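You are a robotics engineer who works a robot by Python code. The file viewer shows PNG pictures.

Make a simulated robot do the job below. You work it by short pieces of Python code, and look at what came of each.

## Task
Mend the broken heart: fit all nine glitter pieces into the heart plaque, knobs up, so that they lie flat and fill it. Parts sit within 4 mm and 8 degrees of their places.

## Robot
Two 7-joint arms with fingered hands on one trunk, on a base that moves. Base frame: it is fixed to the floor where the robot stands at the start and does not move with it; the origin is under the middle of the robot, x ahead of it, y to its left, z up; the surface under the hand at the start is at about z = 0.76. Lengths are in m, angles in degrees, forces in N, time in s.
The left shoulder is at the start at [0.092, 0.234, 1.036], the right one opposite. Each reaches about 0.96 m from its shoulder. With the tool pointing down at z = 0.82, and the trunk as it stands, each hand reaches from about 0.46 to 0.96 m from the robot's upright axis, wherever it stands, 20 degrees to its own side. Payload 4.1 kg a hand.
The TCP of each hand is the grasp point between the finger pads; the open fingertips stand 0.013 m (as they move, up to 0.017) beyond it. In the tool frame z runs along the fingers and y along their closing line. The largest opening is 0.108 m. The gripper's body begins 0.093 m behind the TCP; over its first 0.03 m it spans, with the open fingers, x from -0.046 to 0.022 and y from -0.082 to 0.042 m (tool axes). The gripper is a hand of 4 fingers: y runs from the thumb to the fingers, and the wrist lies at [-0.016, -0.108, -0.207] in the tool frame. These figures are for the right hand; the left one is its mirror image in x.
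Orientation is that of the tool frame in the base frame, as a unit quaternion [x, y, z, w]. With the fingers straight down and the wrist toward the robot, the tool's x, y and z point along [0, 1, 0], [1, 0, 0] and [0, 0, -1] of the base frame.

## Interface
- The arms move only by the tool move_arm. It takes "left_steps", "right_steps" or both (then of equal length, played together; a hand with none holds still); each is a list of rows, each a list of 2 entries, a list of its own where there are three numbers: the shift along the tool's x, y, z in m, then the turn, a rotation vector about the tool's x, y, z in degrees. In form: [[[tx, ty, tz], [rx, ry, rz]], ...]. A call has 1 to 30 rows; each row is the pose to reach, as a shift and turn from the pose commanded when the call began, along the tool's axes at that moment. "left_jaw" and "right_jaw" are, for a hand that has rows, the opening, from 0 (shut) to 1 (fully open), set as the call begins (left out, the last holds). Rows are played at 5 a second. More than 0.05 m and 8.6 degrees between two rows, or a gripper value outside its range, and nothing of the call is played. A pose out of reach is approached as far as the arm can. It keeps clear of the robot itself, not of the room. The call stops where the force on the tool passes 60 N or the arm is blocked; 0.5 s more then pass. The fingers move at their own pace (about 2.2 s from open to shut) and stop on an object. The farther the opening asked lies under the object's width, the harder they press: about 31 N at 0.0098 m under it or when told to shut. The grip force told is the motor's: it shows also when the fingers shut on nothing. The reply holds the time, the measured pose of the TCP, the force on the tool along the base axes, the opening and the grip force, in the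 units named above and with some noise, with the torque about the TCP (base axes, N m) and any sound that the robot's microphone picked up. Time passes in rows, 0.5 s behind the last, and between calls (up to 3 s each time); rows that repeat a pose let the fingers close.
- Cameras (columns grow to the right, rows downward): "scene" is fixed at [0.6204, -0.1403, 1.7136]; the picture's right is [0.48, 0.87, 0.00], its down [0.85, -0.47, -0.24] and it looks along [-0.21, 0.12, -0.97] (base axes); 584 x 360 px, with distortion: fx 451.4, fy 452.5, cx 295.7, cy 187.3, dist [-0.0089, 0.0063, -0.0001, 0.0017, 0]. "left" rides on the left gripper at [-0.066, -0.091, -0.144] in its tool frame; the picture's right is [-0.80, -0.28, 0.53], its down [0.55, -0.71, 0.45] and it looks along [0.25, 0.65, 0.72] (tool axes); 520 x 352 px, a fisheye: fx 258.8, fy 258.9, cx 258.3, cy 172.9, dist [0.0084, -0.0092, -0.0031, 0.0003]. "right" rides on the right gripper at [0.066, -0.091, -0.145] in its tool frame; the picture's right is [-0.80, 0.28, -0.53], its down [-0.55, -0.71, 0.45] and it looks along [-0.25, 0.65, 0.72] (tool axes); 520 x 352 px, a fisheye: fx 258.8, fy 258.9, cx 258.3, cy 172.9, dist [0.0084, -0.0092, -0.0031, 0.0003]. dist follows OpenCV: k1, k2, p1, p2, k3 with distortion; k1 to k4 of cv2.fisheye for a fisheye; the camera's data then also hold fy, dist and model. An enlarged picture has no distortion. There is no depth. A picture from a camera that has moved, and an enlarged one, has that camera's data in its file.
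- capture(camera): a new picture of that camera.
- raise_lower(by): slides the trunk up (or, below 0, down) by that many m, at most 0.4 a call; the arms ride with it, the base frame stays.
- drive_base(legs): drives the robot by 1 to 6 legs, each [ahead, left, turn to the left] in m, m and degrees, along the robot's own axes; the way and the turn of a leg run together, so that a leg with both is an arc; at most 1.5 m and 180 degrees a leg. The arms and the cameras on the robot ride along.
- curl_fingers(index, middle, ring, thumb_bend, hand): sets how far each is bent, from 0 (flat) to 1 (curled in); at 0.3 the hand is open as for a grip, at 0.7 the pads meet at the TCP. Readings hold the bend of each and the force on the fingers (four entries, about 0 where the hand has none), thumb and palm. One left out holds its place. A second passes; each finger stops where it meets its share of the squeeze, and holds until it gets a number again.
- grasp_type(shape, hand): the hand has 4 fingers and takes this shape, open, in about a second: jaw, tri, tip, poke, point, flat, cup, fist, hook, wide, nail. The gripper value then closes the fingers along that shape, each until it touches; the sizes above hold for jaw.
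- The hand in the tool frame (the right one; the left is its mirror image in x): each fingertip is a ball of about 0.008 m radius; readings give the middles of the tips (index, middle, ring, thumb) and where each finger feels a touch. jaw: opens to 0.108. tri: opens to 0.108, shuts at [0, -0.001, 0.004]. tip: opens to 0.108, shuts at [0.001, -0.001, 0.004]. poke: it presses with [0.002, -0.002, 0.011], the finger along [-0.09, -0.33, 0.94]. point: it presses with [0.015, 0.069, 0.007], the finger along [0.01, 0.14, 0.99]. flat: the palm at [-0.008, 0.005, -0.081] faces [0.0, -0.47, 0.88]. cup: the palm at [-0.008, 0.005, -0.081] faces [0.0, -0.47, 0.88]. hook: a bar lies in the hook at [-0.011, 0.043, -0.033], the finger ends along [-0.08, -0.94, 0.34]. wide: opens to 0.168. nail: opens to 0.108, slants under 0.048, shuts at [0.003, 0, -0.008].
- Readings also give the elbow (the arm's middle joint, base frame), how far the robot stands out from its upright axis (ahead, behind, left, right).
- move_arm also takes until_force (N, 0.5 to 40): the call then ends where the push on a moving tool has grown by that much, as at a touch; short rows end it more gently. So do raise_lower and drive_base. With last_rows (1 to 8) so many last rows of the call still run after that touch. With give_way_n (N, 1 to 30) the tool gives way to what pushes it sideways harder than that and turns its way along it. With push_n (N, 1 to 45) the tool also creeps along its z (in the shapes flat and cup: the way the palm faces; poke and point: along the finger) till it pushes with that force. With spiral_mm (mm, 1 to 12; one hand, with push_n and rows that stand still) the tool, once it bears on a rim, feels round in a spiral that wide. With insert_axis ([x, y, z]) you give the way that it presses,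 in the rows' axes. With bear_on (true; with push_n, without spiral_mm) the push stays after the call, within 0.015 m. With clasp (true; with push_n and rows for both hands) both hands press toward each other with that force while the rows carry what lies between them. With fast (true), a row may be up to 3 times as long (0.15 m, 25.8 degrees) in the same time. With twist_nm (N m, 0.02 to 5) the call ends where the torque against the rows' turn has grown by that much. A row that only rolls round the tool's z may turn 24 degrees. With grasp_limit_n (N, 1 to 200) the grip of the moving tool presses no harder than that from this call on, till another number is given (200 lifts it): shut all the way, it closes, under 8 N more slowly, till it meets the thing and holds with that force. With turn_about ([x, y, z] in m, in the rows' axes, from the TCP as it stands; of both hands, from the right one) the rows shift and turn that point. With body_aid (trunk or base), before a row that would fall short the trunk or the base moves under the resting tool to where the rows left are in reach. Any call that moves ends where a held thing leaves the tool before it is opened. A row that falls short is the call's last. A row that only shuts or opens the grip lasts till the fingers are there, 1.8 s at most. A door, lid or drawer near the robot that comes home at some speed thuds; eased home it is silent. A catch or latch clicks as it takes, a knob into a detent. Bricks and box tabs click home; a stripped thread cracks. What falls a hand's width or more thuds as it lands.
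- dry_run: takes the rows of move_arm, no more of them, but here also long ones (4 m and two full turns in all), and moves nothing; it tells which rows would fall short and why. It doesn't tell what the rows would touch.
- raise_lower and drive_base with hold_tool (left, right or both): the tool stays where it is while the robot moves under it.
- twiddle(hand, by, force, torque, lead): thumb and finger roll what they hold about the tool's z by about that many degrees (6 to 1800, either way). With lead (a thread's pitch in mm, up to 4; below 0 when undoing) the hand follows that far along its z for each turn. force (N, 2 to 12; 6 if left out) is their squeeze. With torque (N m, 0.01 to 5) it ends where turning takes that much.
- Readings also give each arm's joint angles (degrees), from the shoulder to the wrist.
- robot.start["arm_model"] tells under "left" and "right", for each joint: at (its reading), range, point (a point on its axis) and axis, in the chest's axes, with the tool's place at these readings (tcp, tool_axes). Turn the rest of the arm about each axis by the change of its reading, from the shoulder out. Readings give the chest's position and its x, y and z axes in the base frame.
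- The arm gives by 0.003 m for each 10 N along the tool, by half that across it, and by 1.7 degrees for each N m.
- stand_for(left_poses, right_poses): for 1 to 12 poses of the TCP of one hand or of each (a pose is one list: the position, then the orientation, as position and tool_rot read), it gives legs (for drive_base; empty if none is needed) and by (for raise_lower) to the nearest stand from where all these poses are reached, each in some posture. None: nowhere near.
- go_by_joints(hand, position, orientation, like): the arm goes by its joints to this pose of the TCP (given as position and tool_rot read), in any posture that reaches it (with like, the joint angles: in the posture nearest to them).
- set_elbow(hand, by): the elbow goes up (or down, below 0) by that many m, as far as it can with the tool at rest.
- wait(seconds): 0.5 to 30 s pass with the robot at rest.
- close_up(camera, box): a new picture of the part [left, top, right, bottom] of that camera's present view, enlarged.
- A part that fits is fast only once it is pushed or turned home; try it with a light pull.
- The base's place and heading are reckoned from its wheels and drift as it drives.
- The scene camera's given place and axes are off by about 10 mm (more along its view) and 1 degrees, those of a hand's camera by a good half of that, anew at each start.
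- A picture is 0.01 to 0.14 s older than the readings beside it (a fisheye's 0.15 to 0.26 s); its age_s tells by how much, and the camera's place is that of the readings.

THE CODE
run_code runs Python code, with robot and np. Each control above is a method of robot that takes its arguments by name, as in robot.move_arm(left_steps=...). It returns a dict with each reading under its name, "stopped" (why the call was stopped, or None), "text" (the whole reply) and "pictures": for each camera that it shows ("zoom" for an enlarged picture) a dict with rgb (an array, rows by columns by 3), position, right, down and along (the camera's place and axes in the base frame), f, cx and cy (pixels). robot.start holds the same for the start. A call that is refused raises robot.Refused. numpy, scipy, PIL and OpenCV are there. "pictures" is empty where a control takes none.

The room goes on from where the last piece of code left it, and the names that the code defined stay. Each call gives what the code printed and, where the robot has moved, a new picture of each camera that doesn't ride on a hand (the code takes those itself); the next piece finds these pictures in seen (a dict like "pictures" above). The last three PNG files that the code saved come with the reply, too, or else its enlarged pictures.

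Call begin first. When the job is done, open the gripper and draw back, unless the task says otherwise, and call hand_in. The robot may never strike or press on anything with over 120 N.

Request:
begin()

```text
The code runs in /workdir/runs/start0.
t: 0.0
left_position: [0.6581, 0.1443, 0.9998]
left_tool_rot: [0.707, 0.707, 0.0, 0.0]
left_force: [0.2, -0.4, 0.6]
left_ft_torque: [0.02, 0.03, -0.02]
left_opening: 0.1073
left_gripper_force: 0.1
left_shape: jaw
left_bend: [0.3, 0.3, 0.3, 0.3]
left_finger forces: [0.0, 0.0, 0.0, 0.0, 0.1, 0.0]
left_fingertips: [[-0.0092, 0.0606, 0.0044], [0.0102, 0.0623, 0.0038], [0.0286, 0.0624, 0.0001], [0.0075, -0.0609, 0.0021]]
left_joint angles: [82.3, 55.1, -52.3, 115.3, 66.2, -96.1, 72.5]
left_elbow: [0.4084, 0.4448, 1.079]
right_position: [0.5439, -0.3625, 1.0572]
right_tool_rot: [0.707, 0.707, 0.0, -0.002]
right_force: [0.2, 0.5, 0.3]
right_ft_torque: [-0.02, 0.0, 0.03]
right_opening: 0.1075
right_gripper_force: 0.2
right_shape: jaw
right_bend: [0.3, 0.3, 0.3, 0.3]
right_finger forces: [0.0, 0.0, 0.0, 0.0, 0.0, 0.0]
right_fingertips: [[0.0092, 0.0611, 0.0049], [-0.0102, 0.062, 0.004], [-0.0287, 0.0622, -0.0003], [-0.0065, -0.0605, 0.0022]]
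right_joint angles: [62.2, 84.8, -19.2, 103.5, -95.9, 95.6, -147.5]
right_elbow: [0.2404, -0.5846, 1.0874]
trunk travel left (down, up): [-0.525, 0.415]
robot x, y, heading: [-0.0034, 0.0015, 0.1]
stands out: [0.741, 0.289, 0.519, 0.66]
chest position: [0.0045, -0.0003, 1.0183]
chest axes: [[1.0, 0.0, -0.004], [0.0, 1.0, 0.0009], [0.004, -0.0009, 1.0]]
at 0 s; pictures: scene
```

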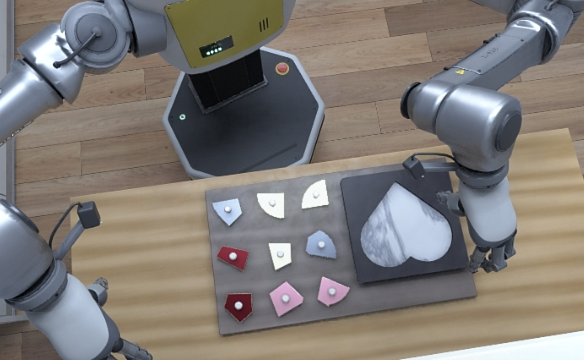

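```python
from PIL import Image
import cv2, json
print(robot.start.keys())
print({k:(v if k!='rgb' else v.shape) for k,v in robot.start['pictures']['scene'].items()})
def save(p,name,s=1):
    im=Image.fromarray(np.asarray(p['rgb']).astype(np.uint8))
    if s!=1: im=im.resize((int(im.width*s),int(im.height*s)),Image.LANCZOS)
    im.save(name)
r=robot.close_up(camera='scene',box=[195,165,365,340]); z1=r['pictures']['zoom']; save(z1,'z1.png')
print({k:(v if k!='rgb' else v.shape) for k,v in z1.items()})
r=robot.close_up(camera='scene',box=[335,155,485,295]); z2=r['pictures']['zoom']; save(z2,'z2.png')
print({k:(v if k!='rgb' else v.shape) for k,v in z2.items()})
r=robot.capture(camera='left'); save(r['pictures']['left'],'l.png',2)
print({k:(v if k!='rgb' else v.shape) for k,v in r['pictures']['left'].items()})
print(robot.start['arm_model'])
```

```text
dict_keys(['stopped', 'text', 't', 'left_position', 'left_tool_rot', 'left_force', 'left_ft_torque', 'left_opening', 'left_gripper_force', 'left_shape', 'left_bend', 'left_finger forces', 'left_fingertips', 'left_joint angles', 'left_elbow', 'right_position', 'right_tool_rot', 'right_force', 'right_ft_torque', 'right_opening', 'right_gripper_force', 'right_shape', 'right_bend', 'right_finger forces', 'right_fingertips', 'right_joint angles', 'right_elbow', 'trunk travel left (down, up)', 'robot x, y, heading', 'stands out', 'chest position', 'chest axes', 'pictures', 'arm_model'])
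{'position': array([ 0.6204, -0.1403,  1.7136]), 'right': array([0.4843, 0.8749, 0.    ]), 'down': array([ 0.8496, -0.4703, -0.2387]), 'along': array([-0.2089,  0.1156, -0.9711]), 'f': 451.4, 'cx': 295.7, 'cy': 187.3, 'fy': 452.5, 'dist': array([-0.0089,  0.0063, -0.0001,  0.0017,  0.    ]), 'model': 'radial', 'age_s': 0.028, 'rgb': (360, 584, 3)}
{'position': array([ 0.6204, -0.1403,  1.7136]), 'right': array([0.4843, 0.8749, 0.    ]), 'down': array([ 0.8496, -0.4703, -0.2387]), 'along': array([-0.2089,  0.1156, -0.9711]), 'f': 927.3, 'cx': 324.6, 'cy': 45.7, 'age_s': 0.028, 'rgb': (359, 584, 3)}
{'position': array([ 0.6204, -0.1403,  1.7136]), 'right': array([0.4843, 0.8749, 0.    ]), 'down': array([ 0.8496, -0.4703, -0.2387]), 'along': array([-0.2089,  0.1156, -0.9711]), 'f': 1160.9, 'cx': -1.9, 'cy': 82.8, 'age_s': 0.028, 'rgb': (359, 584, 3)}
{'position': array([0.567 , 0.0783, 1.1448]), 'right': array([-0.2839, -0.7974, -0.5325]), 'down': array([-0.7058,  0.5497, -0.4469]), 'along': array([ 0.6491,  0.2489, -0.7188]), 'f': 258.8, 'cx': 258.3, 'cy': 172.9, 'fy': 258.9, 'dist': array([ 0.0084, -0.0092, -0.0031,  0.0003]), 'model': 'fisheye', 'age_s': 0.243, 'rgb': (352, 520, 3)}
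{'left': {'at': [82.31, 55.05, -52.33, 115.32, 66.17, -96.09, 72.48], 'range': [[-66.0, 170.0], [-23.0, 147.0], [-147.0, 147.0], [2.0, 144.0], [-164.0, 164.0], [-115.0, 115.0], [-172.0, 172.0]], 'point': [[0.0659, 0.1666, 0.0004], [0.0874, 0.2346, 0.0184], [0.1773, 0.3056, 0.028], [0.4046, 0.4473, 0.0608], [0.4528, 0.3545, 0.0958], [0.5411, 0.1614, 0.1935], [0.5745, 0.1614, 0.1498]], 'axis': [[0.0012, -0.9556, -0.2946], [0.1301, -0.292, 0.9475], [-0.7821, -0.6177, -0.083], [0.2695, -0.2151, -0.9387], [-0.1735, 0.9479, -0.267], [-0.7576, -0.3017, -0.5788], [-0.6073, 0.0007, 0.7945]], 'slides': [False, False, False, False, False, False, False], 'tcp': [0.6508, 0.145, -0.0127], 'tool_axes': [[-0.0001, 1.0, -0.001], [1.0, 0.0001, 0.0069], [0.0069, -0.001, -1.0]]}, 'right': {'at': [62.24, 84.75, -19.16, 103.5, -95.85, 95.62, -147.52], 'range': [[-66.0, 170.0], [-23.0, 147.0], [-147.0, 147.0], [2.0, 144.0], [-164.0, 164.0], [-115.0, 115.0], [-172.0, 172.0]], 'point': [[0.0659, -0.1647, 0.0007], [0.0851, -0.2349, 0.012], [0.1239, -0.3423, 0.0241], [0.2366, -0.5828, 0.0722], [0.3163, -0.5525, 0.1421], [0.4249, -0.3775, 0.2526], [0.4583, -0.3775, 0.2089]], 'axis': [[-0.0012, -0.9551, 0.2964], [-0.4624, -0.2623, -0.847], [0.3373, -0.9355, 0.1055], [-0.6228, -0.1377, 0.7702], [0.6076, 0.5349, 0.587], [-0.4267, 0.8433, -0.3267], [0.6071, -0.0006, -0.7946]], 'slides': [False, False, False, False, False, False, False], 'tcp': [0.5345, -0.3615, 0.0463], 'tool_axes': [[0.0, 1.0, -0.0008], [1.0, 0.0001, 0.0067], [0.0067, -0.0008, -1.0]]}}
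at 0 s; pictures: z1.png, z2.png, l.png
```

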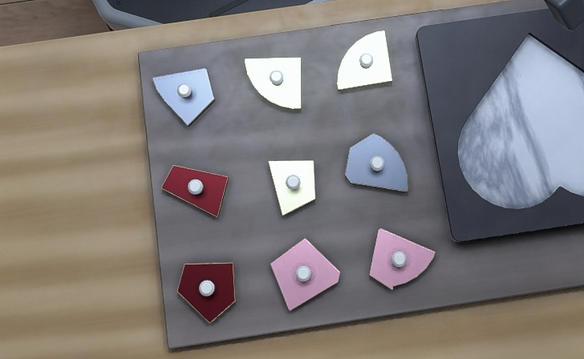

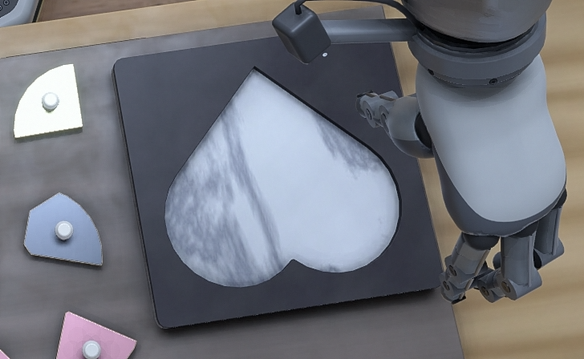

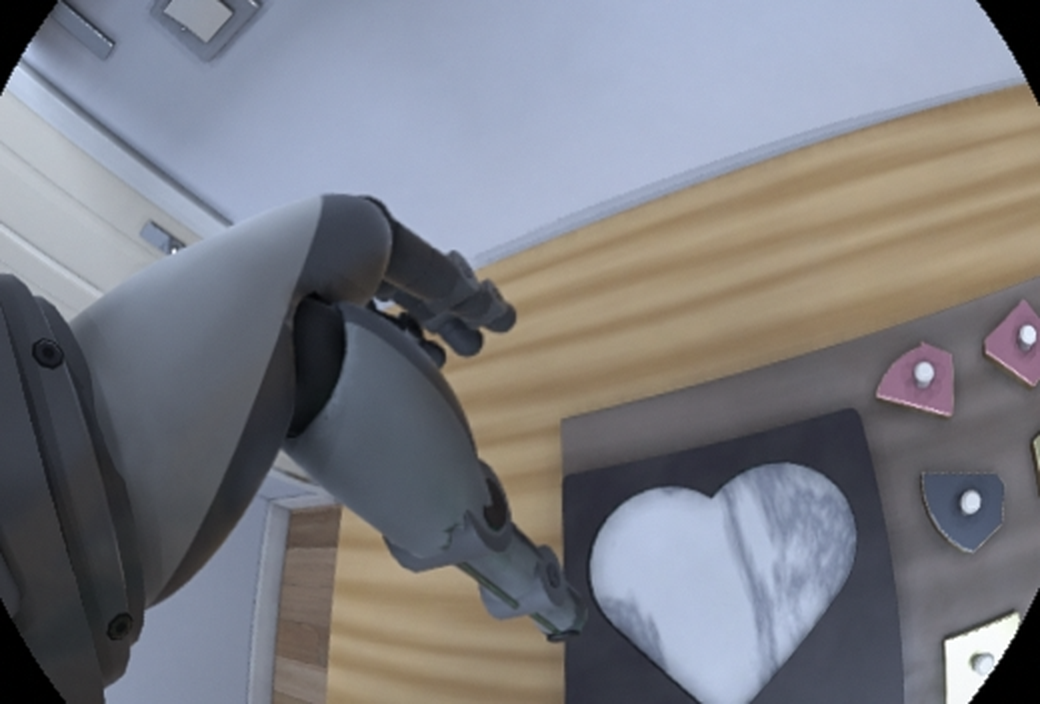

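```python
from scipy.spatial.transform import Rotation as Rot
def proj(p,P):
    P=np.asarray(P,float); d=P-p['position']
    x=d@p['right']; y=d@p['down']; z=d@p['along']
    fy=p.get('fy',p['f'])
    m=p.get('model')
    if m=='fisheye':
        r=np.hypot(x,y); th=np.arctan2(r,z); k=p['dist']
        td=th*(1+k[0]*th**2+k[1]*th**4+k[2]*th**6+k[3]*th**8)
        s=td/np.maximum(r,1e-12); a=x*s; b=y*s
    else:
        a=x/z; b=y/z
        if m=='radial':
            k1,k2,p1,p2,k3=p['dist']; r2=a*a+b*b; c=1+k1*r2+k2*r2**2+k3*r2**3
            a,b=a*c+2*p1*a*b+p2*(r2+2*a*a), b*c+p1*(r2+2*b*b)+2*p2*a*b
    return np.stack([p['cx']+p['f']*a,p['cy']+fy*b],-1)
def ray(p,uv):
    uv=np.asarray(uv,float); fy=p.get('fy',p['f'])
    a=(uv[...,0]-p['cx'])/p['f']; b=(uv[...,1]-p['cy'])/fy
    m=p.get('model')
    if m=='fisheye':
        td=np.hypot(a,b); th=td.copy(); k=p['dist']
        for _ in range(10): th=td/(1+k[0]*th**2+k[1]*th**4+k[2]*th**6+k[3]*th**8)
        s=np.sin(th)/np.maximum(td,1e-12); x=a*s;y=b*s;z=np.cos(th)
    else:
        x,y=a.copy(),b.copy()
        if m=='radial':
            k1,k2,p1,p2,k3=p['dist']
            for _ in range(10):
                r2=x*x+y*y; c=1+k1*r2+k2*r2**2+k3*r2**3
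                x,y=(a-2*p1*x*y-p2*(r2+2*x*x))/c,(b-p1*(r2+2*y*y)-2*p2*x*y)/c
        z=np.ones_like(x)
    d=x[...,None]*p['right']+y[...,None]*p['down']+z[...,None]*p['along']
    return d/np.linalg.norm(d,axis=-1,keepdims=True)
def onz(p,uv,z):
    d=ray(p,uv); t=(z-p['position'][2])/d[...,2]
    return p['position']+t[...,None]*d
def ortho(p,x0,x1,y0,y1,z,res=0.0004):
    # image: up = +x, left = +y
    xs=np.arange(x1,x0,-res); ys=np.arange(y1,y0,-res)
    X,Y=np.meshgrid(xs,ys,indexing='ij')
    uv=proj(p,np.stack([X,Y,np.full_like(X,z)],-1)).astype(np.float32)
    im=cv2.remap(np.asarray(p['rgb']).astype(np.uint8),uv[...,0],uv[...,1],cv2.INTER_CUBIC)
    h,w=p['rgb'].shape[:2]
    ok=(uv[...,0]>1)&(uv[...,0]<w-2)&(uv[...,1]>1)&(uv[...,1]<h-2)
    return im,ok
S0=robot.start['pictures']['scene']
pp={'A':(227,210),'B':(272,204),'C':(316,196),'D':(233,257),'E':(280,255),'F':(321,244),'G':(238,306),'H':(286,299),'I':(332,292)}
Z0={}
for k,(u,v) in pp.items():
    Z0[k]=robot.close_up(camera='scene',box=[u-48,v-30,u+49,v+30])['pictures']['zoom']
    print(k,onz(S0,(u,v),0.775).round(4),Z0[k]['f'])
W=np.vstack([np.hstack([Z0[k]['rgb'][:358,112:472] for k in row]) for row in ['ABC','DEF','GHI']])
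Image.fromarray(W.astype(np.uint8)).save('w.png')
im,ok=ortho(S0,0.35,0.85,-0.35,0.3,0.775,0.0007); Image.fromarray(im).save('o.png')
r=robot.capture(camera='right'); save(r['pictures']['right'],'r.png',2)
```

```text
A [ 0.3912 -0.1797  0.775 ] 2706.1
B [ 0.426  -0.0902  0.775 ] 2709.8
C [0.4561 0.     0.775 ] 2709.8
D [ 0.4851 -0.2135  0.775 ] 2702.2
E [ 0.5285 -0.1266  0.775 ] 2702.2
F [ 0.5498 -0.0412  0.775 ] 2706.1
G [ 0.577  -0.2493  0.775 ] 2694.7
H [ 0.6117 -0.158   0.775 ] 2698.4
I [ 0.6448 -0.0699  0.775 ] 2706.1
at 0 s; pictures: w.png, o.png, r.png
```

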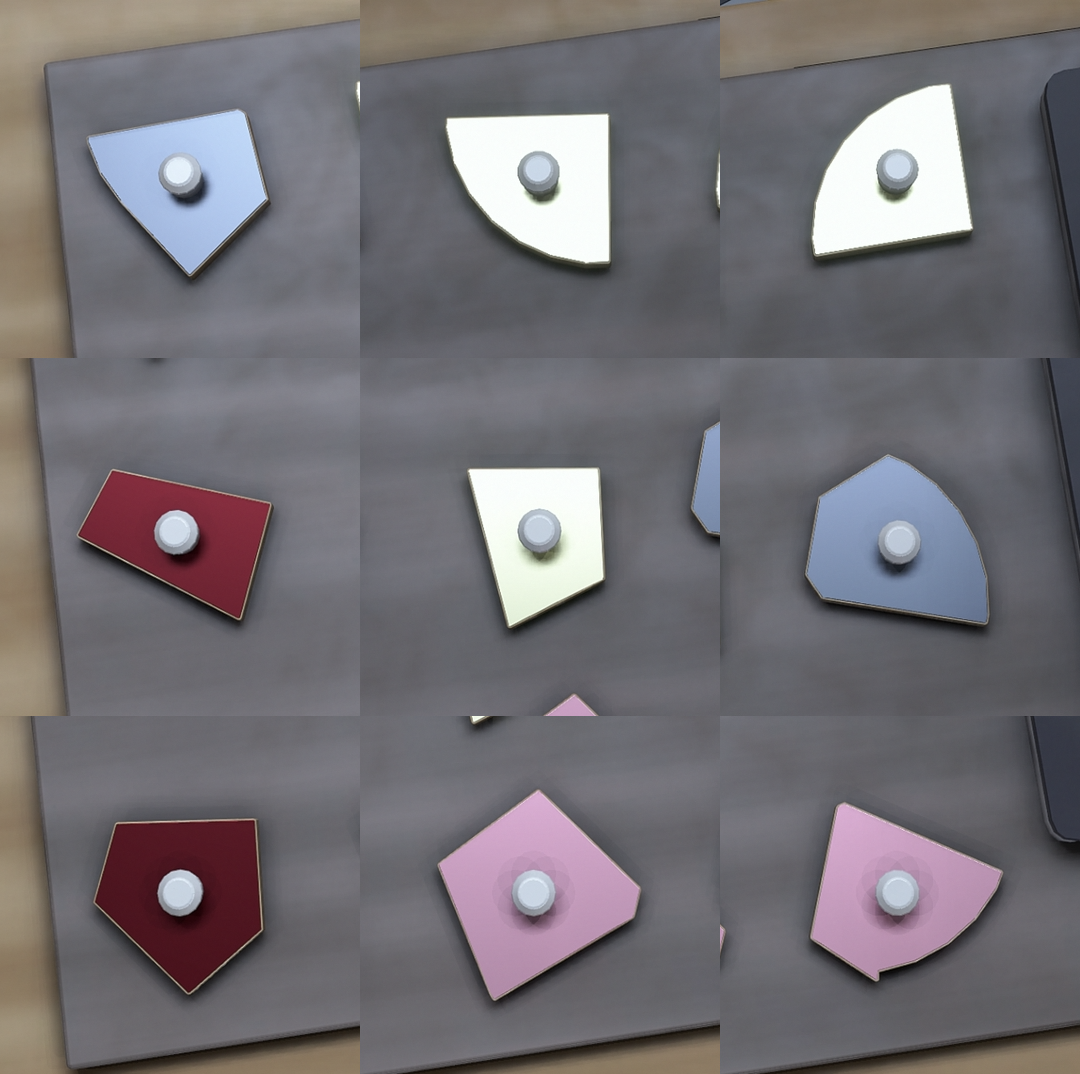

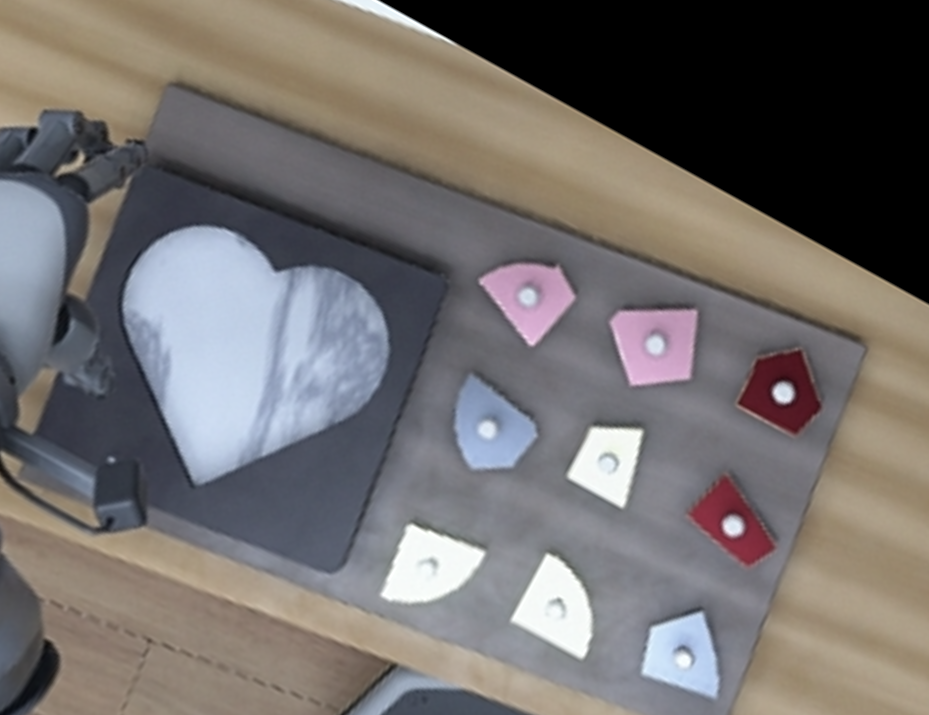

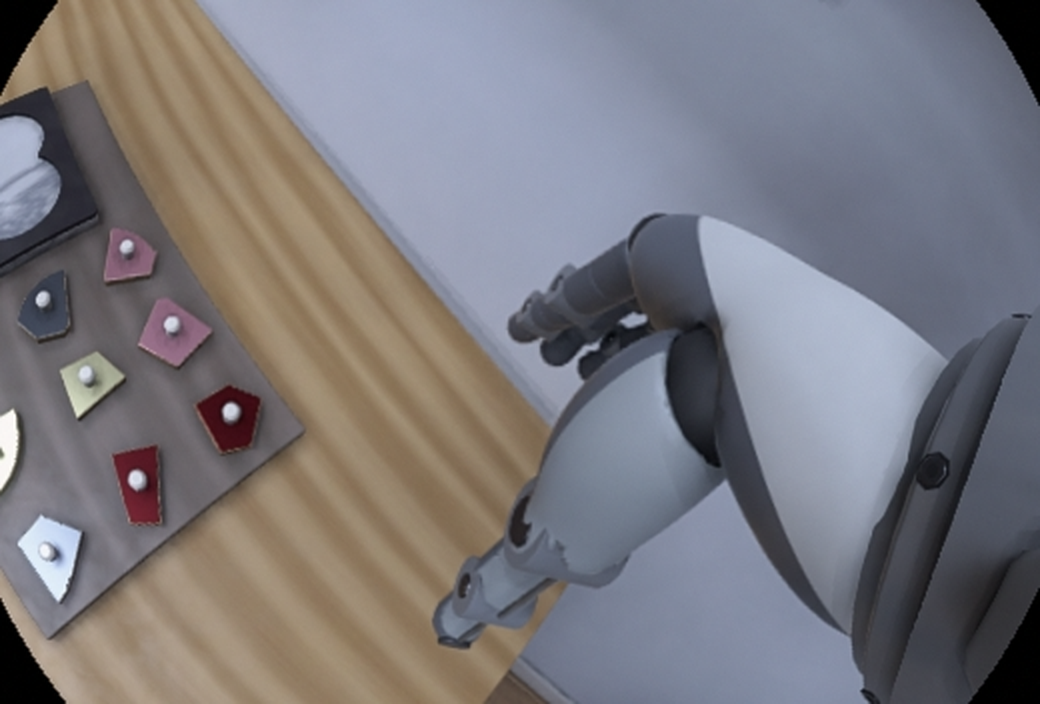

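```python
ZH=[]
for (u,v) in [(385,205),(425,205),(390,245),(430,245),(400,200),(405,230)]:
    ZH.append(robot.close_up(camera='scene',box=[u-48,v-30,u+49,v+30])['pictures']['zoom'])
ZHall=robot.close_up(camera='scene',box=[330,175,490,275])['pictures']['zoom']
def mosaic(ps,x0,x1,y0,y1,z,res):
    acc=None
    for p in ps:
        im,ok=ortho(p,x0,x1,y0,y1,z,res)
        if acc is None: acc=np.zeros(im.shape); n=np.zeros(ok.shape)
        acc+=im*ok[...,None]; n+=ok
    return (acc/np.maximum(n,1)[...,None]).astype(np.uint8)
Hm=mosaic(ZH,0.47,0.72,0.0,0.25,0.775,0.00025)
Image.fromarray(Hm).save('h.png')
zp=0.770
tiles={}
cen={}
for k,(u,v) in pp.items():
    c=onz(S0,(u,v),0.775); cen[k]=c
    tiles[k],_=ortho(Z0[k],c[0]-0.05,c[0]+0.05,c[1]-0.05,c[1]+0.05,0.775,0.00025)
W=np.vstack([np.hstack([tiles[k][:400,:400] for k in row]) for row in ['IHG','FED','CBA']])
Image.fromarray(W).save('w.png')
```

```text
at 0 s; pictures: h.png, w.png
```

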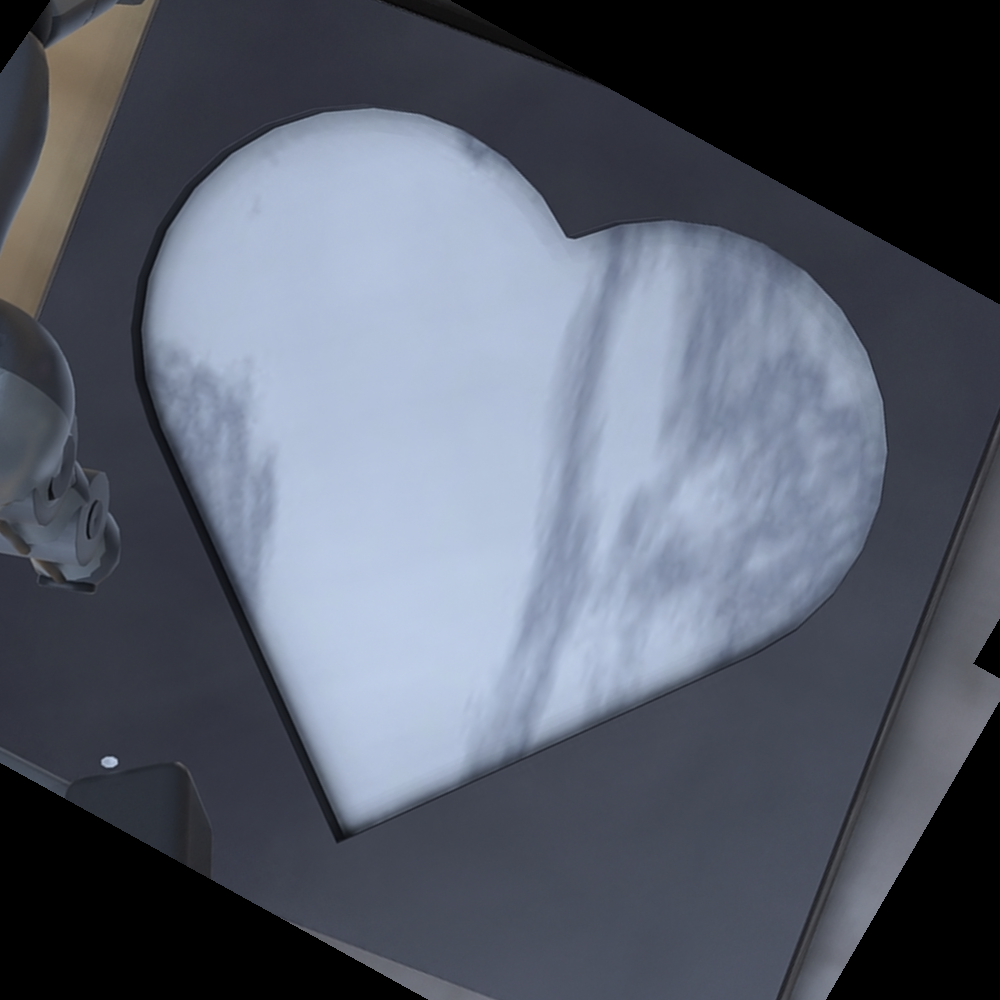

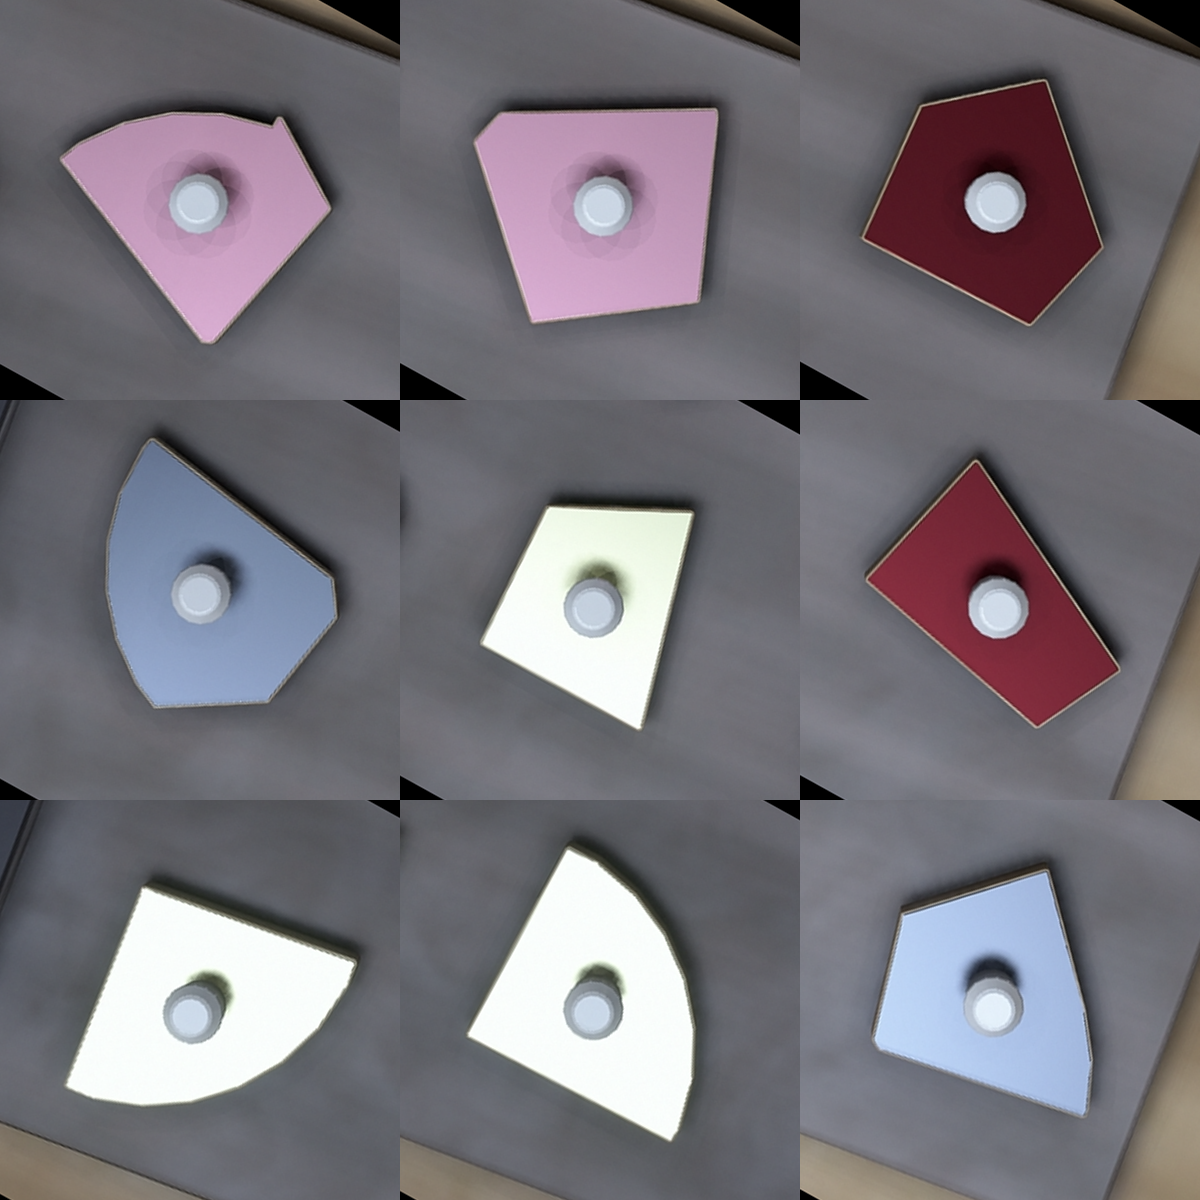

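```python
raw={
'I':[(61,159),(82,143),(125,123),(171,113),(222,114),(273,127),(275,119),(282,117),(331,208),(213,342),(203,342)],
'H':[(475,143),(501,112),(717,109),(700,302),(532,322)],
'G':[(920,105),(1046,80),(1103,246),(1031,325),(862,237)],
'F':[(152,438),(333,578),(337,615),(270,702),(154,707),(135,678),(116,638),(107,590),(108,541),(120,493),(143,450)],
'E':[(549,506),(694,512),(641,730),(481,642)],
'D':[(976,460),(1120,669),(1038,727),(866,578)],
'C':[(143,886),(357,962),(350,980),(322,1024),(286,1060),(241,1086),(193,1101),(143,1105),(93,1098),(66,1085)],
'B':[(568,847),(600,863),(637,896),(667,937),(686,982),(694,1030),(692,1081),(678,1128),(673,1140),(468,1034)],
'A':[(902,912),(1048,869),(1085,1012),(1092,1060),(1087,1116),(880,1048),(873,1039)],
}
off={k:(400*j,400*i) for i,row in enumerate(['IHG','FED','CBA']) for j,k in enumerate(row)}
Wd=W.copy()
for k,v in raw.items():
    v=np.array(v,float); cv2.polylines(Wd,[v.astype(np.int32)],True,(0,255,0),1)
    e=np.roll(v,-1,0)-v; L=np.linalg.norm(e,axis=1)*0.25
    a=np.degrees(np.arctan2(e[:,1],e[:,0])); ia=180-((a-np.roll(a,1)+180)%360-180)
    print(k,cv2.contourArea(v.astype(np.float32))/16,' '.join(f'<{x:.0f}> {l:.1f}' for x,l in zip(ia,L)))
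Image.fromarray(Wd).save('w.png')
heart=np.array([(338,842),(754,654),(796,630),(833,594),(862,552),(880,503),(887,451),(883,399),(867,350),(841,306),(806,270),(765,242),(718,225),(668,218),(618,222),(568,238),(545,199),(511,162),(469,133),(422,113),(372,104),(321,106),(273,120),(228,145),(189,179),(159,222),(140,271),(131,324),(135,376),(151,425)],float)
Hd=Hm.copy(); cv2.polylines(Hd,[heart.astype(np.int32)],True,(0,255,0),1); Image.fromarray(Hd).save('h.png')
print(cv2.contourArea(heart.astype(np.float32))/16, sum(cv2.contourArea(np.array(v,np.float32))/16 for v in raw.values()))
```

```text
I 2259.65625 <89> 6.6 <168> 11.9 <167> 11.8 <167> 12.8 <167> 13.2 <270> 2.1 <120> 1.8 <102> 25.8 <110> 44.6 <131> 2.5 <128> 57.9
H 2623.6875 <122> 10.1 <131> 54.0 <84> 48.4 <102> 42.3 <101> 47.0
G 2323.8125 <125> 32.1 <98> 43.9 <119> 26.7 <105> 47.6 <94> 36.0
F 2567.6875 <89> 57.2 <134> 9.3 <136> 27.5 <130> 29.0 <121> 8.7 <172> 11.1 <165> 12.2 <168> 12.3 <167> 12.4 <166> 12.2 <171> 3.8
E 1864.75 <114> 36.3 <79> 56.1 <75> 45.7 <92> 38.0
D 1943.0 <78> 63.5 <91> 25.1 <104> 56.9 <88> 40.3
C 2450.875 <92> 56.8 <88> 4.8 <169> 13.0 <167> 12.7 <165> 13.0 <167> 12.6 <167> 12.5 <167> 12.6 <162> 7.5 <95> 53.3
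B 2397.125 <92> 8.9 <165> 12.4 <168> 12.7 <167> 12.2 <167> 12.2 <168> 12.8 <166> 12.3 <174> 3.2 <85> 57.7 <89> 53.0
A 2272.84375 <119> 38.1 <88> 36.9 <174> 12.1 <167> 14.1 <77> 54.5 <146> 2.9 <129> 32.6
23134.6875 20703.4375
at 0 s; pictures: w.png, h.png
```

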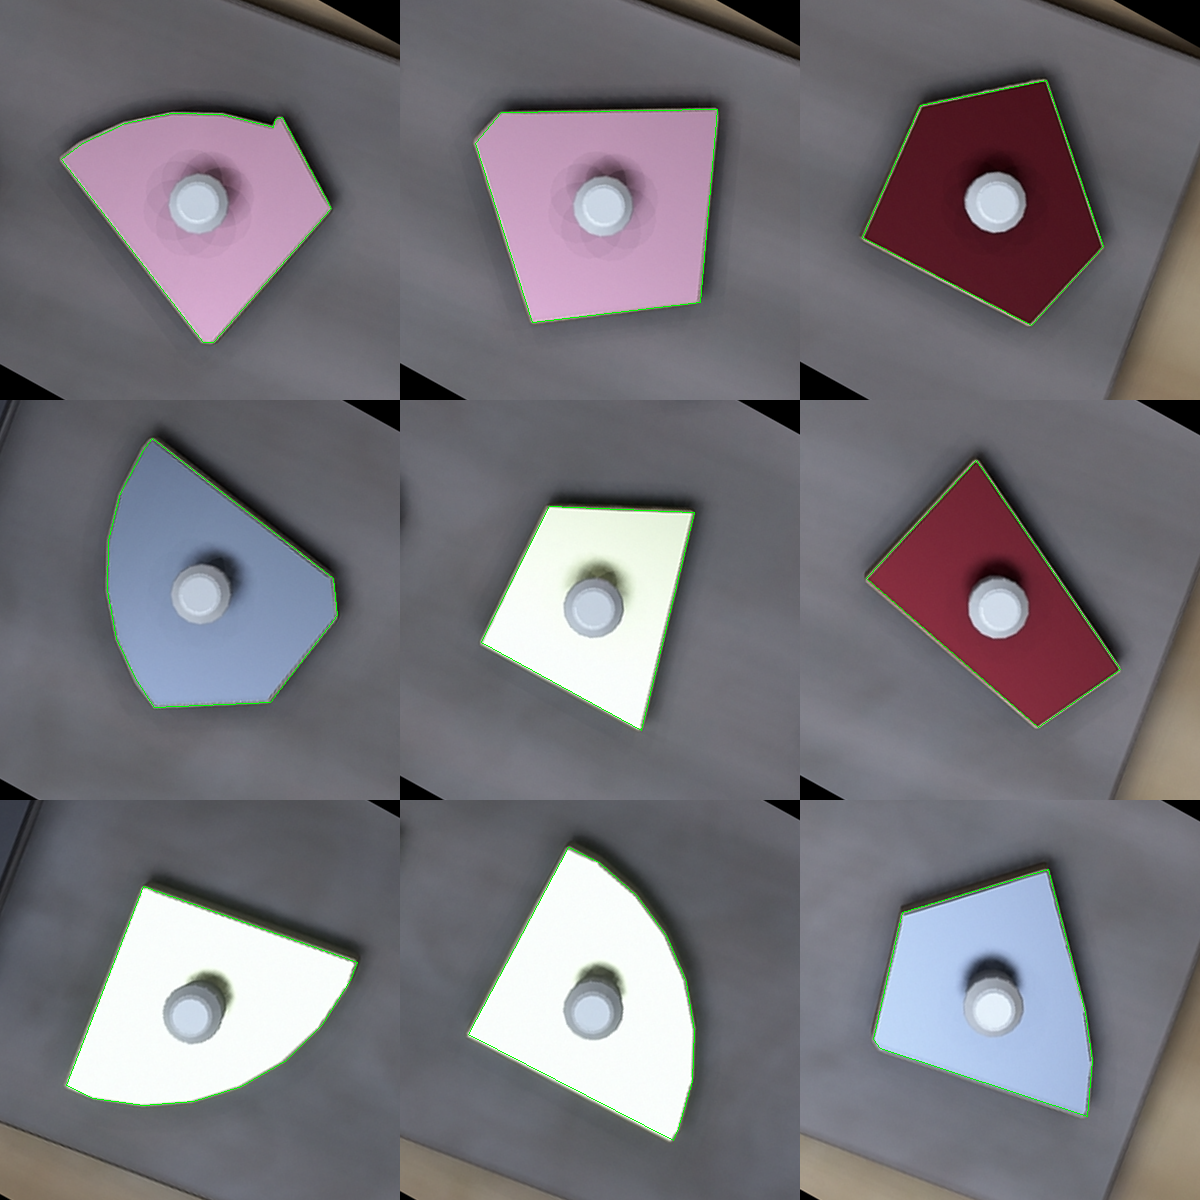

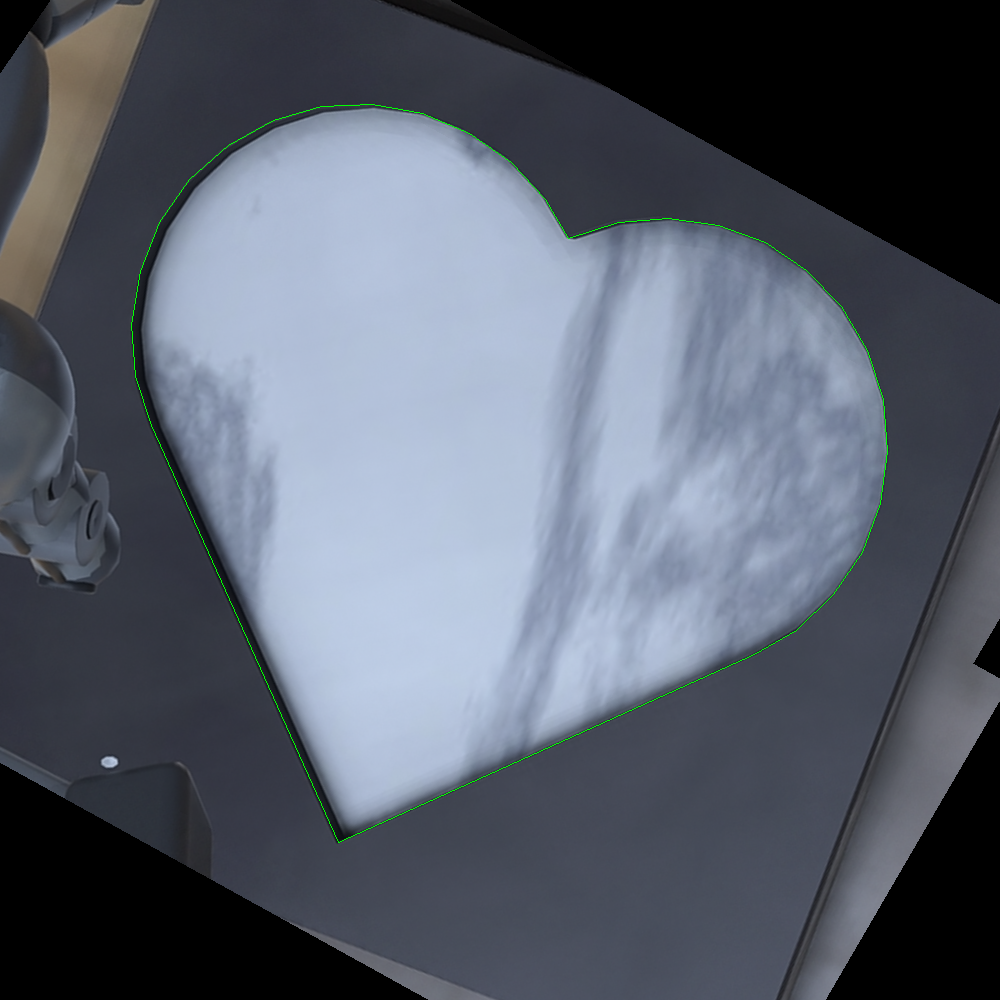

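```python
from scipy.optimize import least_squares
# world xy polygons (nominal scene calib, z=0.775)
poly0={k:np.array([[cen[k][0]+0.05-(v-off[k][1])*0.00025, cen[k][1]+0.05-(u-off[k][0])*0.00025] for u,v in raw[k]]) for k in raw}
heart0=np.array([[0.72-v*0.00025,0.25-u*0.00025] for u,v in heart])
def centroid(P):
    x,y=P[:,0],P[:,1]; x2,y2=np.roll(x,-1),np.roll(y,-1); c=x*y2-x2*y
    return np.array([((x+x2)*c).sum(),((y+y2)*c).sum()])/(3*c.sum())
def R2(a): return np.array([[np.cos(a),-np.sin(a)],[np.sin(a),np.cos(a)]])
pairs=[('I',7,'F',3),('I',8,'G',1),('F',2,'G',2),('F',1,'H',0),('F',0,'C',0),('C',9,'H',1),('H',3,'D',3),('H',4,'G',3),('D',2,'E',1),('E',3,'A',0),('E',0,'G',4),('A',4,'B',9),('A',6,'G',0),('B',8,'I',10)]
bnd={'I':[0,1,2,3,4,5],'F':[4,5,6,7,8,9,10,0],'C':[1,2,3,4,5,6,7,8,9],'H':[2,3],'D':[0,1,2],'E':[2,3],'A':[1,2,3,4],'B':[0,1,2,3,4,5,6,7,8]}
keys=list('ABCDEFGHI')
def sdist(P,Q):
    a=Q; b=np.roll(Q,-1,0); e=b-a
    t=np.clip(((P[:,None]-a)*e).sum(-1)/(e*e).sum(-1),0,1)
    d=np.linalg.norm(P[:,None]-a-t[...,None]*e,axis=-1).min(1)
    s=np.array([cv2.pointPolygonTest((Q*1000).astype(np.float32),(float(p[0]*1000),float(p[1]*1000)),False) for p in P])
    return d*np.where(s>=0,1,-1)
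def fitall(poly,hp,x0=None,scale=True):
    loc={k:poly[k]-centroid(poly[k]) for k in keys}
    def place(x): return {k:x[29]*loc[k]@R2(x[3*i+2]).T+x[3*i:3*i+2] for i,k in enumerate(keys)}
    def res0(x):
        T=place(x); r=[]
        for a,i,b,j in pairs:
            A=T[a];B=T[b]; r+=list(A[i]-B[(j+1)%len(B)])+list(A[(i+1)%len(A)]-B[j])
        r+=list(T['D'][1]-hp[0])+list(T['I'][5]-hp[15]); r.append(x[29]-1)
        return np.array(r)*1000
    def res(x):
        T=place(x); r=[]
        for a,i,b,j in pairs:
            A=T[a];B=T[b]; a0,a1=A[i],A[(i+1)%len(A)]; b0,b1=B[j],B[(j+1)%len(B)]
            e=(a1-a0)+(b0-b1); e/=np.linalg.norm(e); n=np.array([-e[1],e[0]])
            r+=[(b1-a0)@n-x[27],(b0-a1)@n-x[27]]
        for k,ii in bnd.items(): r+=list((sdist(T[k][ii],hp)-x[28])*(0.6 if len(ii)>4 else 1))
        r.append((x[29]-1)*(0.001 if scale else 1))
        return np.array(r)*1000
    if x0 is None:
        best=None
        for t in range(6):
            x=np.r_[np.c_[np.tile(centroid(hp),(9,1)),np.random.uniform(-3,3,9)].ravel(),0.002,0.002,1]
            s=least_squares(res0,x)
            if best is None or s.cost<best.cost: best=s
        x0=best.x
    s=least_squares(res,x0,x_scale=np.r_[np.tile([.001,.001,.03],9),.001,.001,.01])
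    return s,place(s.x)
s,T0=fitall(poly0,heart0)
print(s.x[27:],np.sqrt(np.mean(s.fun**2)))
Hd=Hm.copy()
for i,k in enumerate(keys):
    q=np.c_[(0.25-T0[k][:,1])/0.00025,(0.72-T0[k][:,0])/0.00025]
    cv2.polylines(Hd,[q.astype(np.int32)],True,(255,0,0),2); cv2.putText(Hd,k,tuple(q.mean(0).astype(int).tolist()),0,1,(0,0,0),2)
    print(k,centroid(poly0[k]).round(4),s.x[3*i:3*i+2].round(4),round((np.degrees(s.x[3*i+2])+180)%360-180,1))
Image.fromarray(Hd).save('h.png'); xfit=s.x
```

```text
[0.00235942 0.00145851 1.00375775] 0.14383037879462077
A [ 0.393  -0.1775] [0.6138 0.1869] -170.4
B [ 0.4264 -0.0894] [0.6622 0.1816] 109.8
C [ 4.548e-01 -2.000e-04] [0.5995 0.0532] 52.0
D [ 0.4849 -0.2122] [0.5395 0.1421] -100.2
E [ 0.5278 -0.1253] [0.569 0.166] -37.2
F [ 0.552 -0.043] [0.6388 0.0797] -109.5
G [ 0.5771 -0.2467] [0.608  0.1319] 74.8
H [ 0.6102 -0.1587] [0.5719 0.0956] -60.2
I [ 0.6435 -0.0707] [0.6578 0.1355] -45.2
at 0 s; pictures: h.png
```

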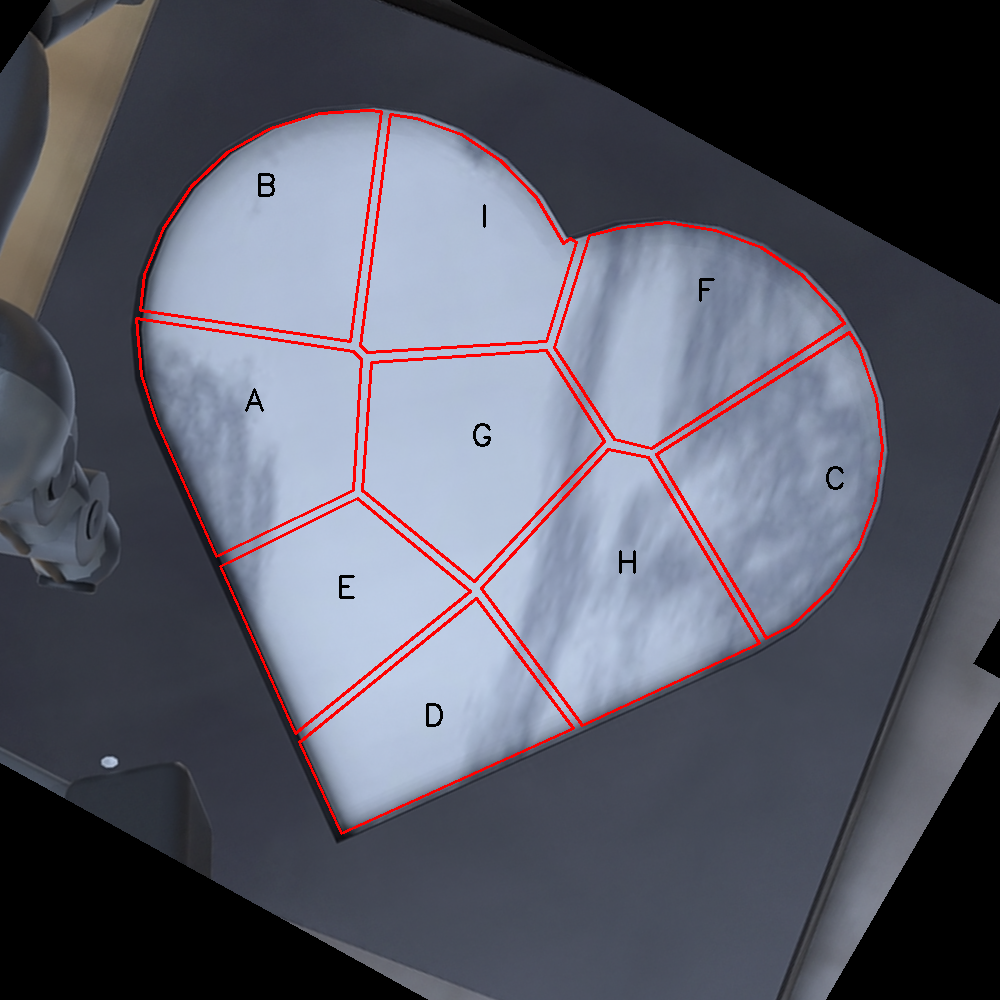

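```python
import time
R0=np.array([[0,1,0],[1,0,0],[0,0,-1.]])
def Rz(d): return Rot.from_euler('z',d,degrees=True).as_matrix()
def Ry(psi): return Rz(psi)@R0
ST={'r':robot.start}
def upd(r): ST['r']=r; return r
def pose(h='right',r=None):
    r=r or ST['r']; return np.array(r[h+'_position']),Rot.from_quat(r[h+'_tool_rot']).as_matrix()
def yaw_of(R):
    M=R@R0.T; return np.degrees(np.arctan2(M[1,0]-M[0,1],M[0,0]+M[1,1]))
def rows_to(p0,Rc,p1,R1,step=0.03,astep=6,nmin=1):
    d=Rc.T@(np.asarray(p1)-p0); rv=Rot.from_matrix(Rc.T@R1).as_rotvec(degrees=True)
    n=max(nmin,int(np.ceil(max(np.linalg.norm(d)/step,np.linalg.norm(rv)/astep))))
    return [[(d*(i+1)/n).tolist(),(rv*(i+1)/n).tolist()] for i in range(n)]
def show(h='right',r=None):
    r=r or ST['r']; p,R=pose(h,r); tl=np.degrees(R[:2,2])
    print(h,'p',p.round(4),'yaw %.1f'%yaw_of(R),'tilt',tl.round(1),'F',r[h+'_force'],'open',r[h+'_opening'],'gf',r[h+'_gripper_force'],'stop',r['stopped'])
def goto(p1,R1,h='right',step=0.03,astep=6,jaw=None,quiet=False,**kw):
    p0,Rc=pose(h); rows=rows_to(p0,Rc,p1,R1,step,astep)
    assert len(rows)<=30,len(rows)
    a={h+'_steps':rows}
    if jaw is not None: a[h+'_jaw']=jaw
    r=upd(robot.move_arm(**a,**kw))
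    if not quiet: show(h)
    return r
p0,Rc=pose('left')
print(robot.dry_run(left_steps=rows_to(p0,Rc,[0.55,0.48,1.05],Ry(0)))['text'])
r=goto([0.55,0.48,1.05],Ry(0),'left'); print(r['text'])
```

```text
every row is in reach
left fingertips at the last pose, as now bent (base frame): [[0.61, 0.471, 1.047], [0.611, 0.49, 1.047], [0.611, 0.508, 1.051], [0.488, 0.487, 1.049]]
left p [0.5484 0.4795 1.0517] yaw 0.0 tilt [-0.1  0.1] F [0.1, 0.7, 0.0] open 0.1073 gf 0.1 stop None
t: 3.6
left_position: [0.5484, 0.4795, 1.0517]
left_tool_rot: [0.707, 0.707, 0.0, -0.001]
left_force: [0.1, 0.7, 0.0]
left_ft_torque: [0.0, -0.04, 0.01]
left_opening: 0.1073
left_gripper_force: 0.1
left_shape: jaw
left_bend: [0.3, 0.3, 0.3, 0.3]
left_finger forces: [0.0, 0.0, 0.0, 0.0, 0.0, 0.0]
left_fingertips: [[-0.0092, 0.0606, 0.0044], [0.0102, 0.0623, 0.0038], [0.0286, 0.0624, 0.0001], [0.0075, -0.0609, 0.0021]]
left_joint angles: [59.2, 104.9, -33.9, 115.9, 94.9, -73.3, 35.2]
left_elbow: [0.13, 0.5959, 1.1393]
right_position: [0.5419, -0.3625, 1.0595]
right_tool_rot: [0.707, 0.707, -0.001, -0.001]
right_force: [-0.5, 0.2, -0.2]
right_ft_torque: [-0.03, 0.01, 0.01]
right_opening: 0.1075
right_gripper_force: 0.1
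right_shape: jaw
right_bend: [0.3, 0.3, 0.3, 0.3]
right_finger forces: [0.0, 0.0, 0.0, 0.0, 0.0, 0.0]
right_fingertips: [[0.0092, 0.0611, 0.0049], [-0.0102, 0.062, 0.004], [-0.0287, 0.0622, -0.0003], [-0.0065, -0.0605, 0.0022]]
right_joint angles: [62.8, 84.5, -19.3, 103.0, -95.9, 96.0, -147.7]
right_elbow: [0.2441, -0.585, 1.0888]
left joints allow a turn about the tool's z of: [100.0, -160.0]
trunk travel left (down, up): [-0.525, 0.415]
robot x, y, heading: [-0.0034, 0.0015, 0.1]
stands out: [0.631, 0.289, 0.679, 0.658]
chest position: [0.0041, 0.0009, 1.015]
chest axes: [[1.0, 0.0001, -0.0031], [-0.0001, 1.0, -0.0002], [0.0031, 0.0002, 1.0]]
at 4 s; pictures: scene
```

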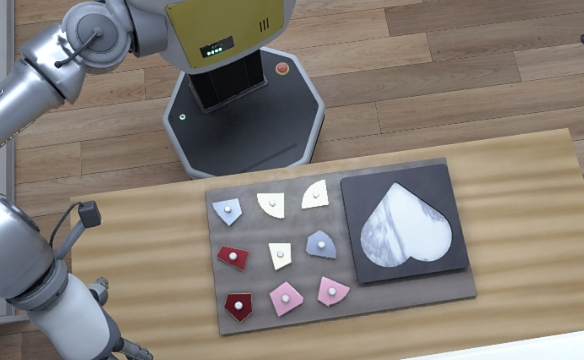

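```python
ZHfull=[robot.close_up(camera='scene',box=[u-48,v-30,u+49,v+30])['pictures']['zoom'] for (u,v) in [(380,195),(425,185),(385,255),(435,245),(405,225)]]
p0,Rc=pose('right')
def dry(p,psi,h='right'):
    p0,Rc=pose(h); y0=yaw_of(Rc)
    n=8; rows=[]
    for i in range(1,n+1):
        pi=p0+(np.array(p)-p0)*i/n; Ri=Ry(y0+(psi-y0)*i/n)
        rows.append([(Rc.T@(pi-p0)).tolist(),Rot.from_matrix(Rc.T@Ri).as_rotvec(degrees=True).tolist()])
    return robot.dry_run(**{h+'_steps':rows})['text']
for nm,p in [('A',[0.393,-0.1775,0.79]),('H',[0.61,-0.16,0.79]),('heart',[0.61,0.13,0.79])]:
    for psi in [-90,-60,-30,0,30,60,90,120,150]:
        print(nm,psi,dry(p,psi).split('right fingertips')[0].replace('\n',' ')[:260])
```

```text
A -90 every row is in reach 
A -60 every row is in reach 
A -30 every row is in reach 
A 0 right hand would fall short: row 7, 8 (row 7: joint 4 at its end (1 is at the shoulder); short by 0.026 m and 0.0 degrees; the last pose is in reach with the trunk moved by -0.05 m; with body_aid the robot looks for a place from which the rows are in reach) 
A 30 right hand would fall short: row 8 (row 8: joint 4 at its end (1 is at the shoulder); short by 0.004 m and 0.0 degrees; the last pose is in reach with the trunk moved by -0.05 m; with body_aid the robot looks for a place from which the rows are in reach) 
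A 60 every row is in reach 
A 90 right hand would fall short: row 4, 5, 6, 7, 8 (row 4: joint 7 at its end (1 is at the shoulder); short by 0.031 m and 8.0 degrees; another posture of the arm reaches the last pose; with body_aid the robot looks for a place from which the rows are in reach) 
A 120 right hand would fall short: row 3, 4, 5, 6, 7, 8 (row 3: joint 7 at its end (1 is at the shoulder); short by 0.036 m and 13.0 degrees; another posture of the arm reaches the last pose; with body_aid the robot looks for a place from which the rows are in reach
A 150 right hand would fall short: row 2, 3, 4, 5, 6, 7, 8 (row 2: joint 7 at its end (1 is at the shoulder); short by 0.018 m and 8.0 degrees; another posture of the arm reaches the last pose; with body_aid the robot looks for a place from which the rows are in rea
H -90 every row is in reach 
H -60 every row is in reach 
H -30 every row is in reach 
H 0 every row is in reach 
H 30 every row is in reach 
H 60 right hand would fall short: row 6, 7, 8 (row 6: joint 7 at its end (1 is at the shoulder); short by 0.042 m and 8.0 degrees; another posture of the arm reaches the last pose; with body_aid the robot looks for a place from which the rows are in reach) 
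H 90 right hand would fall short: row 3, 4, 5, 6, 7, 8 (row 3: joint 7 at its end (1 is at the shoulder); short by 0.012 m and 3.0 degrees; another posture of the arm reaches the last pose; with body_aid the robot looks for a place from which the rows are in reach)
H 120 right hand would fall short: row 2, 3, 4, 5, 6, 7, 8 (row 2: joint 7 at its end (1 is at the shoulder); short by 0.005 m and 2.0 degrees; another posture of the arm reaches the last pose; with body_aid the robot looks for a place from which the rows are in rea
H 150 right hand would fall short: row 2, 3, 4, 5, 6, 7, 8 (row 2: joint 7 at its end (1 is at the shoulder); short by 0.021 m and 10.0 degrees; another posture of the arm reaches the last pose; with body_aid the robot looks for a place from which the rows are in re
heart -90 every row is in reach 
heart -60 every row is in reach 
heart -30 every row is in reach 
heart 0 every row is in reach 
heart 30 every row is in reach 
heart 60 every row is in reach 
heart 90 right hand would fall short: row 5, 6, 7, 8 (row 5: joint 7 at its end (1 is at the shoulder); short by 0.017 m and 3.0 degrees; another posture of the arm reaches the last pose; with body_aid the robot looks for a place from which the rows are in reach) 
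heart 120 right hand would fall short: row 3, 4, 5, 6, 7, 8 (row 3: joint 7 at its end (1 is at the shoulder); short by 0.006 m and 1.0 degrees; another posture of the arm reaches the last pose; with body_aid the robot looks for a place from which the rows are in reach)
heart 150 right hand would fall short: row 3, 4, 5, 6, 7, 8 (row 3: joint 7 at its end (1 is at the shoulder); short by 0.068 m and 19.0 degrees; another posture of the arm reaches the last pose; with body_aid the robot looks for a place from which the rows are in reach
at 4 s; pictures: scene, 027_zoom.png, 028_zoom.png, 029_zoom.png
```

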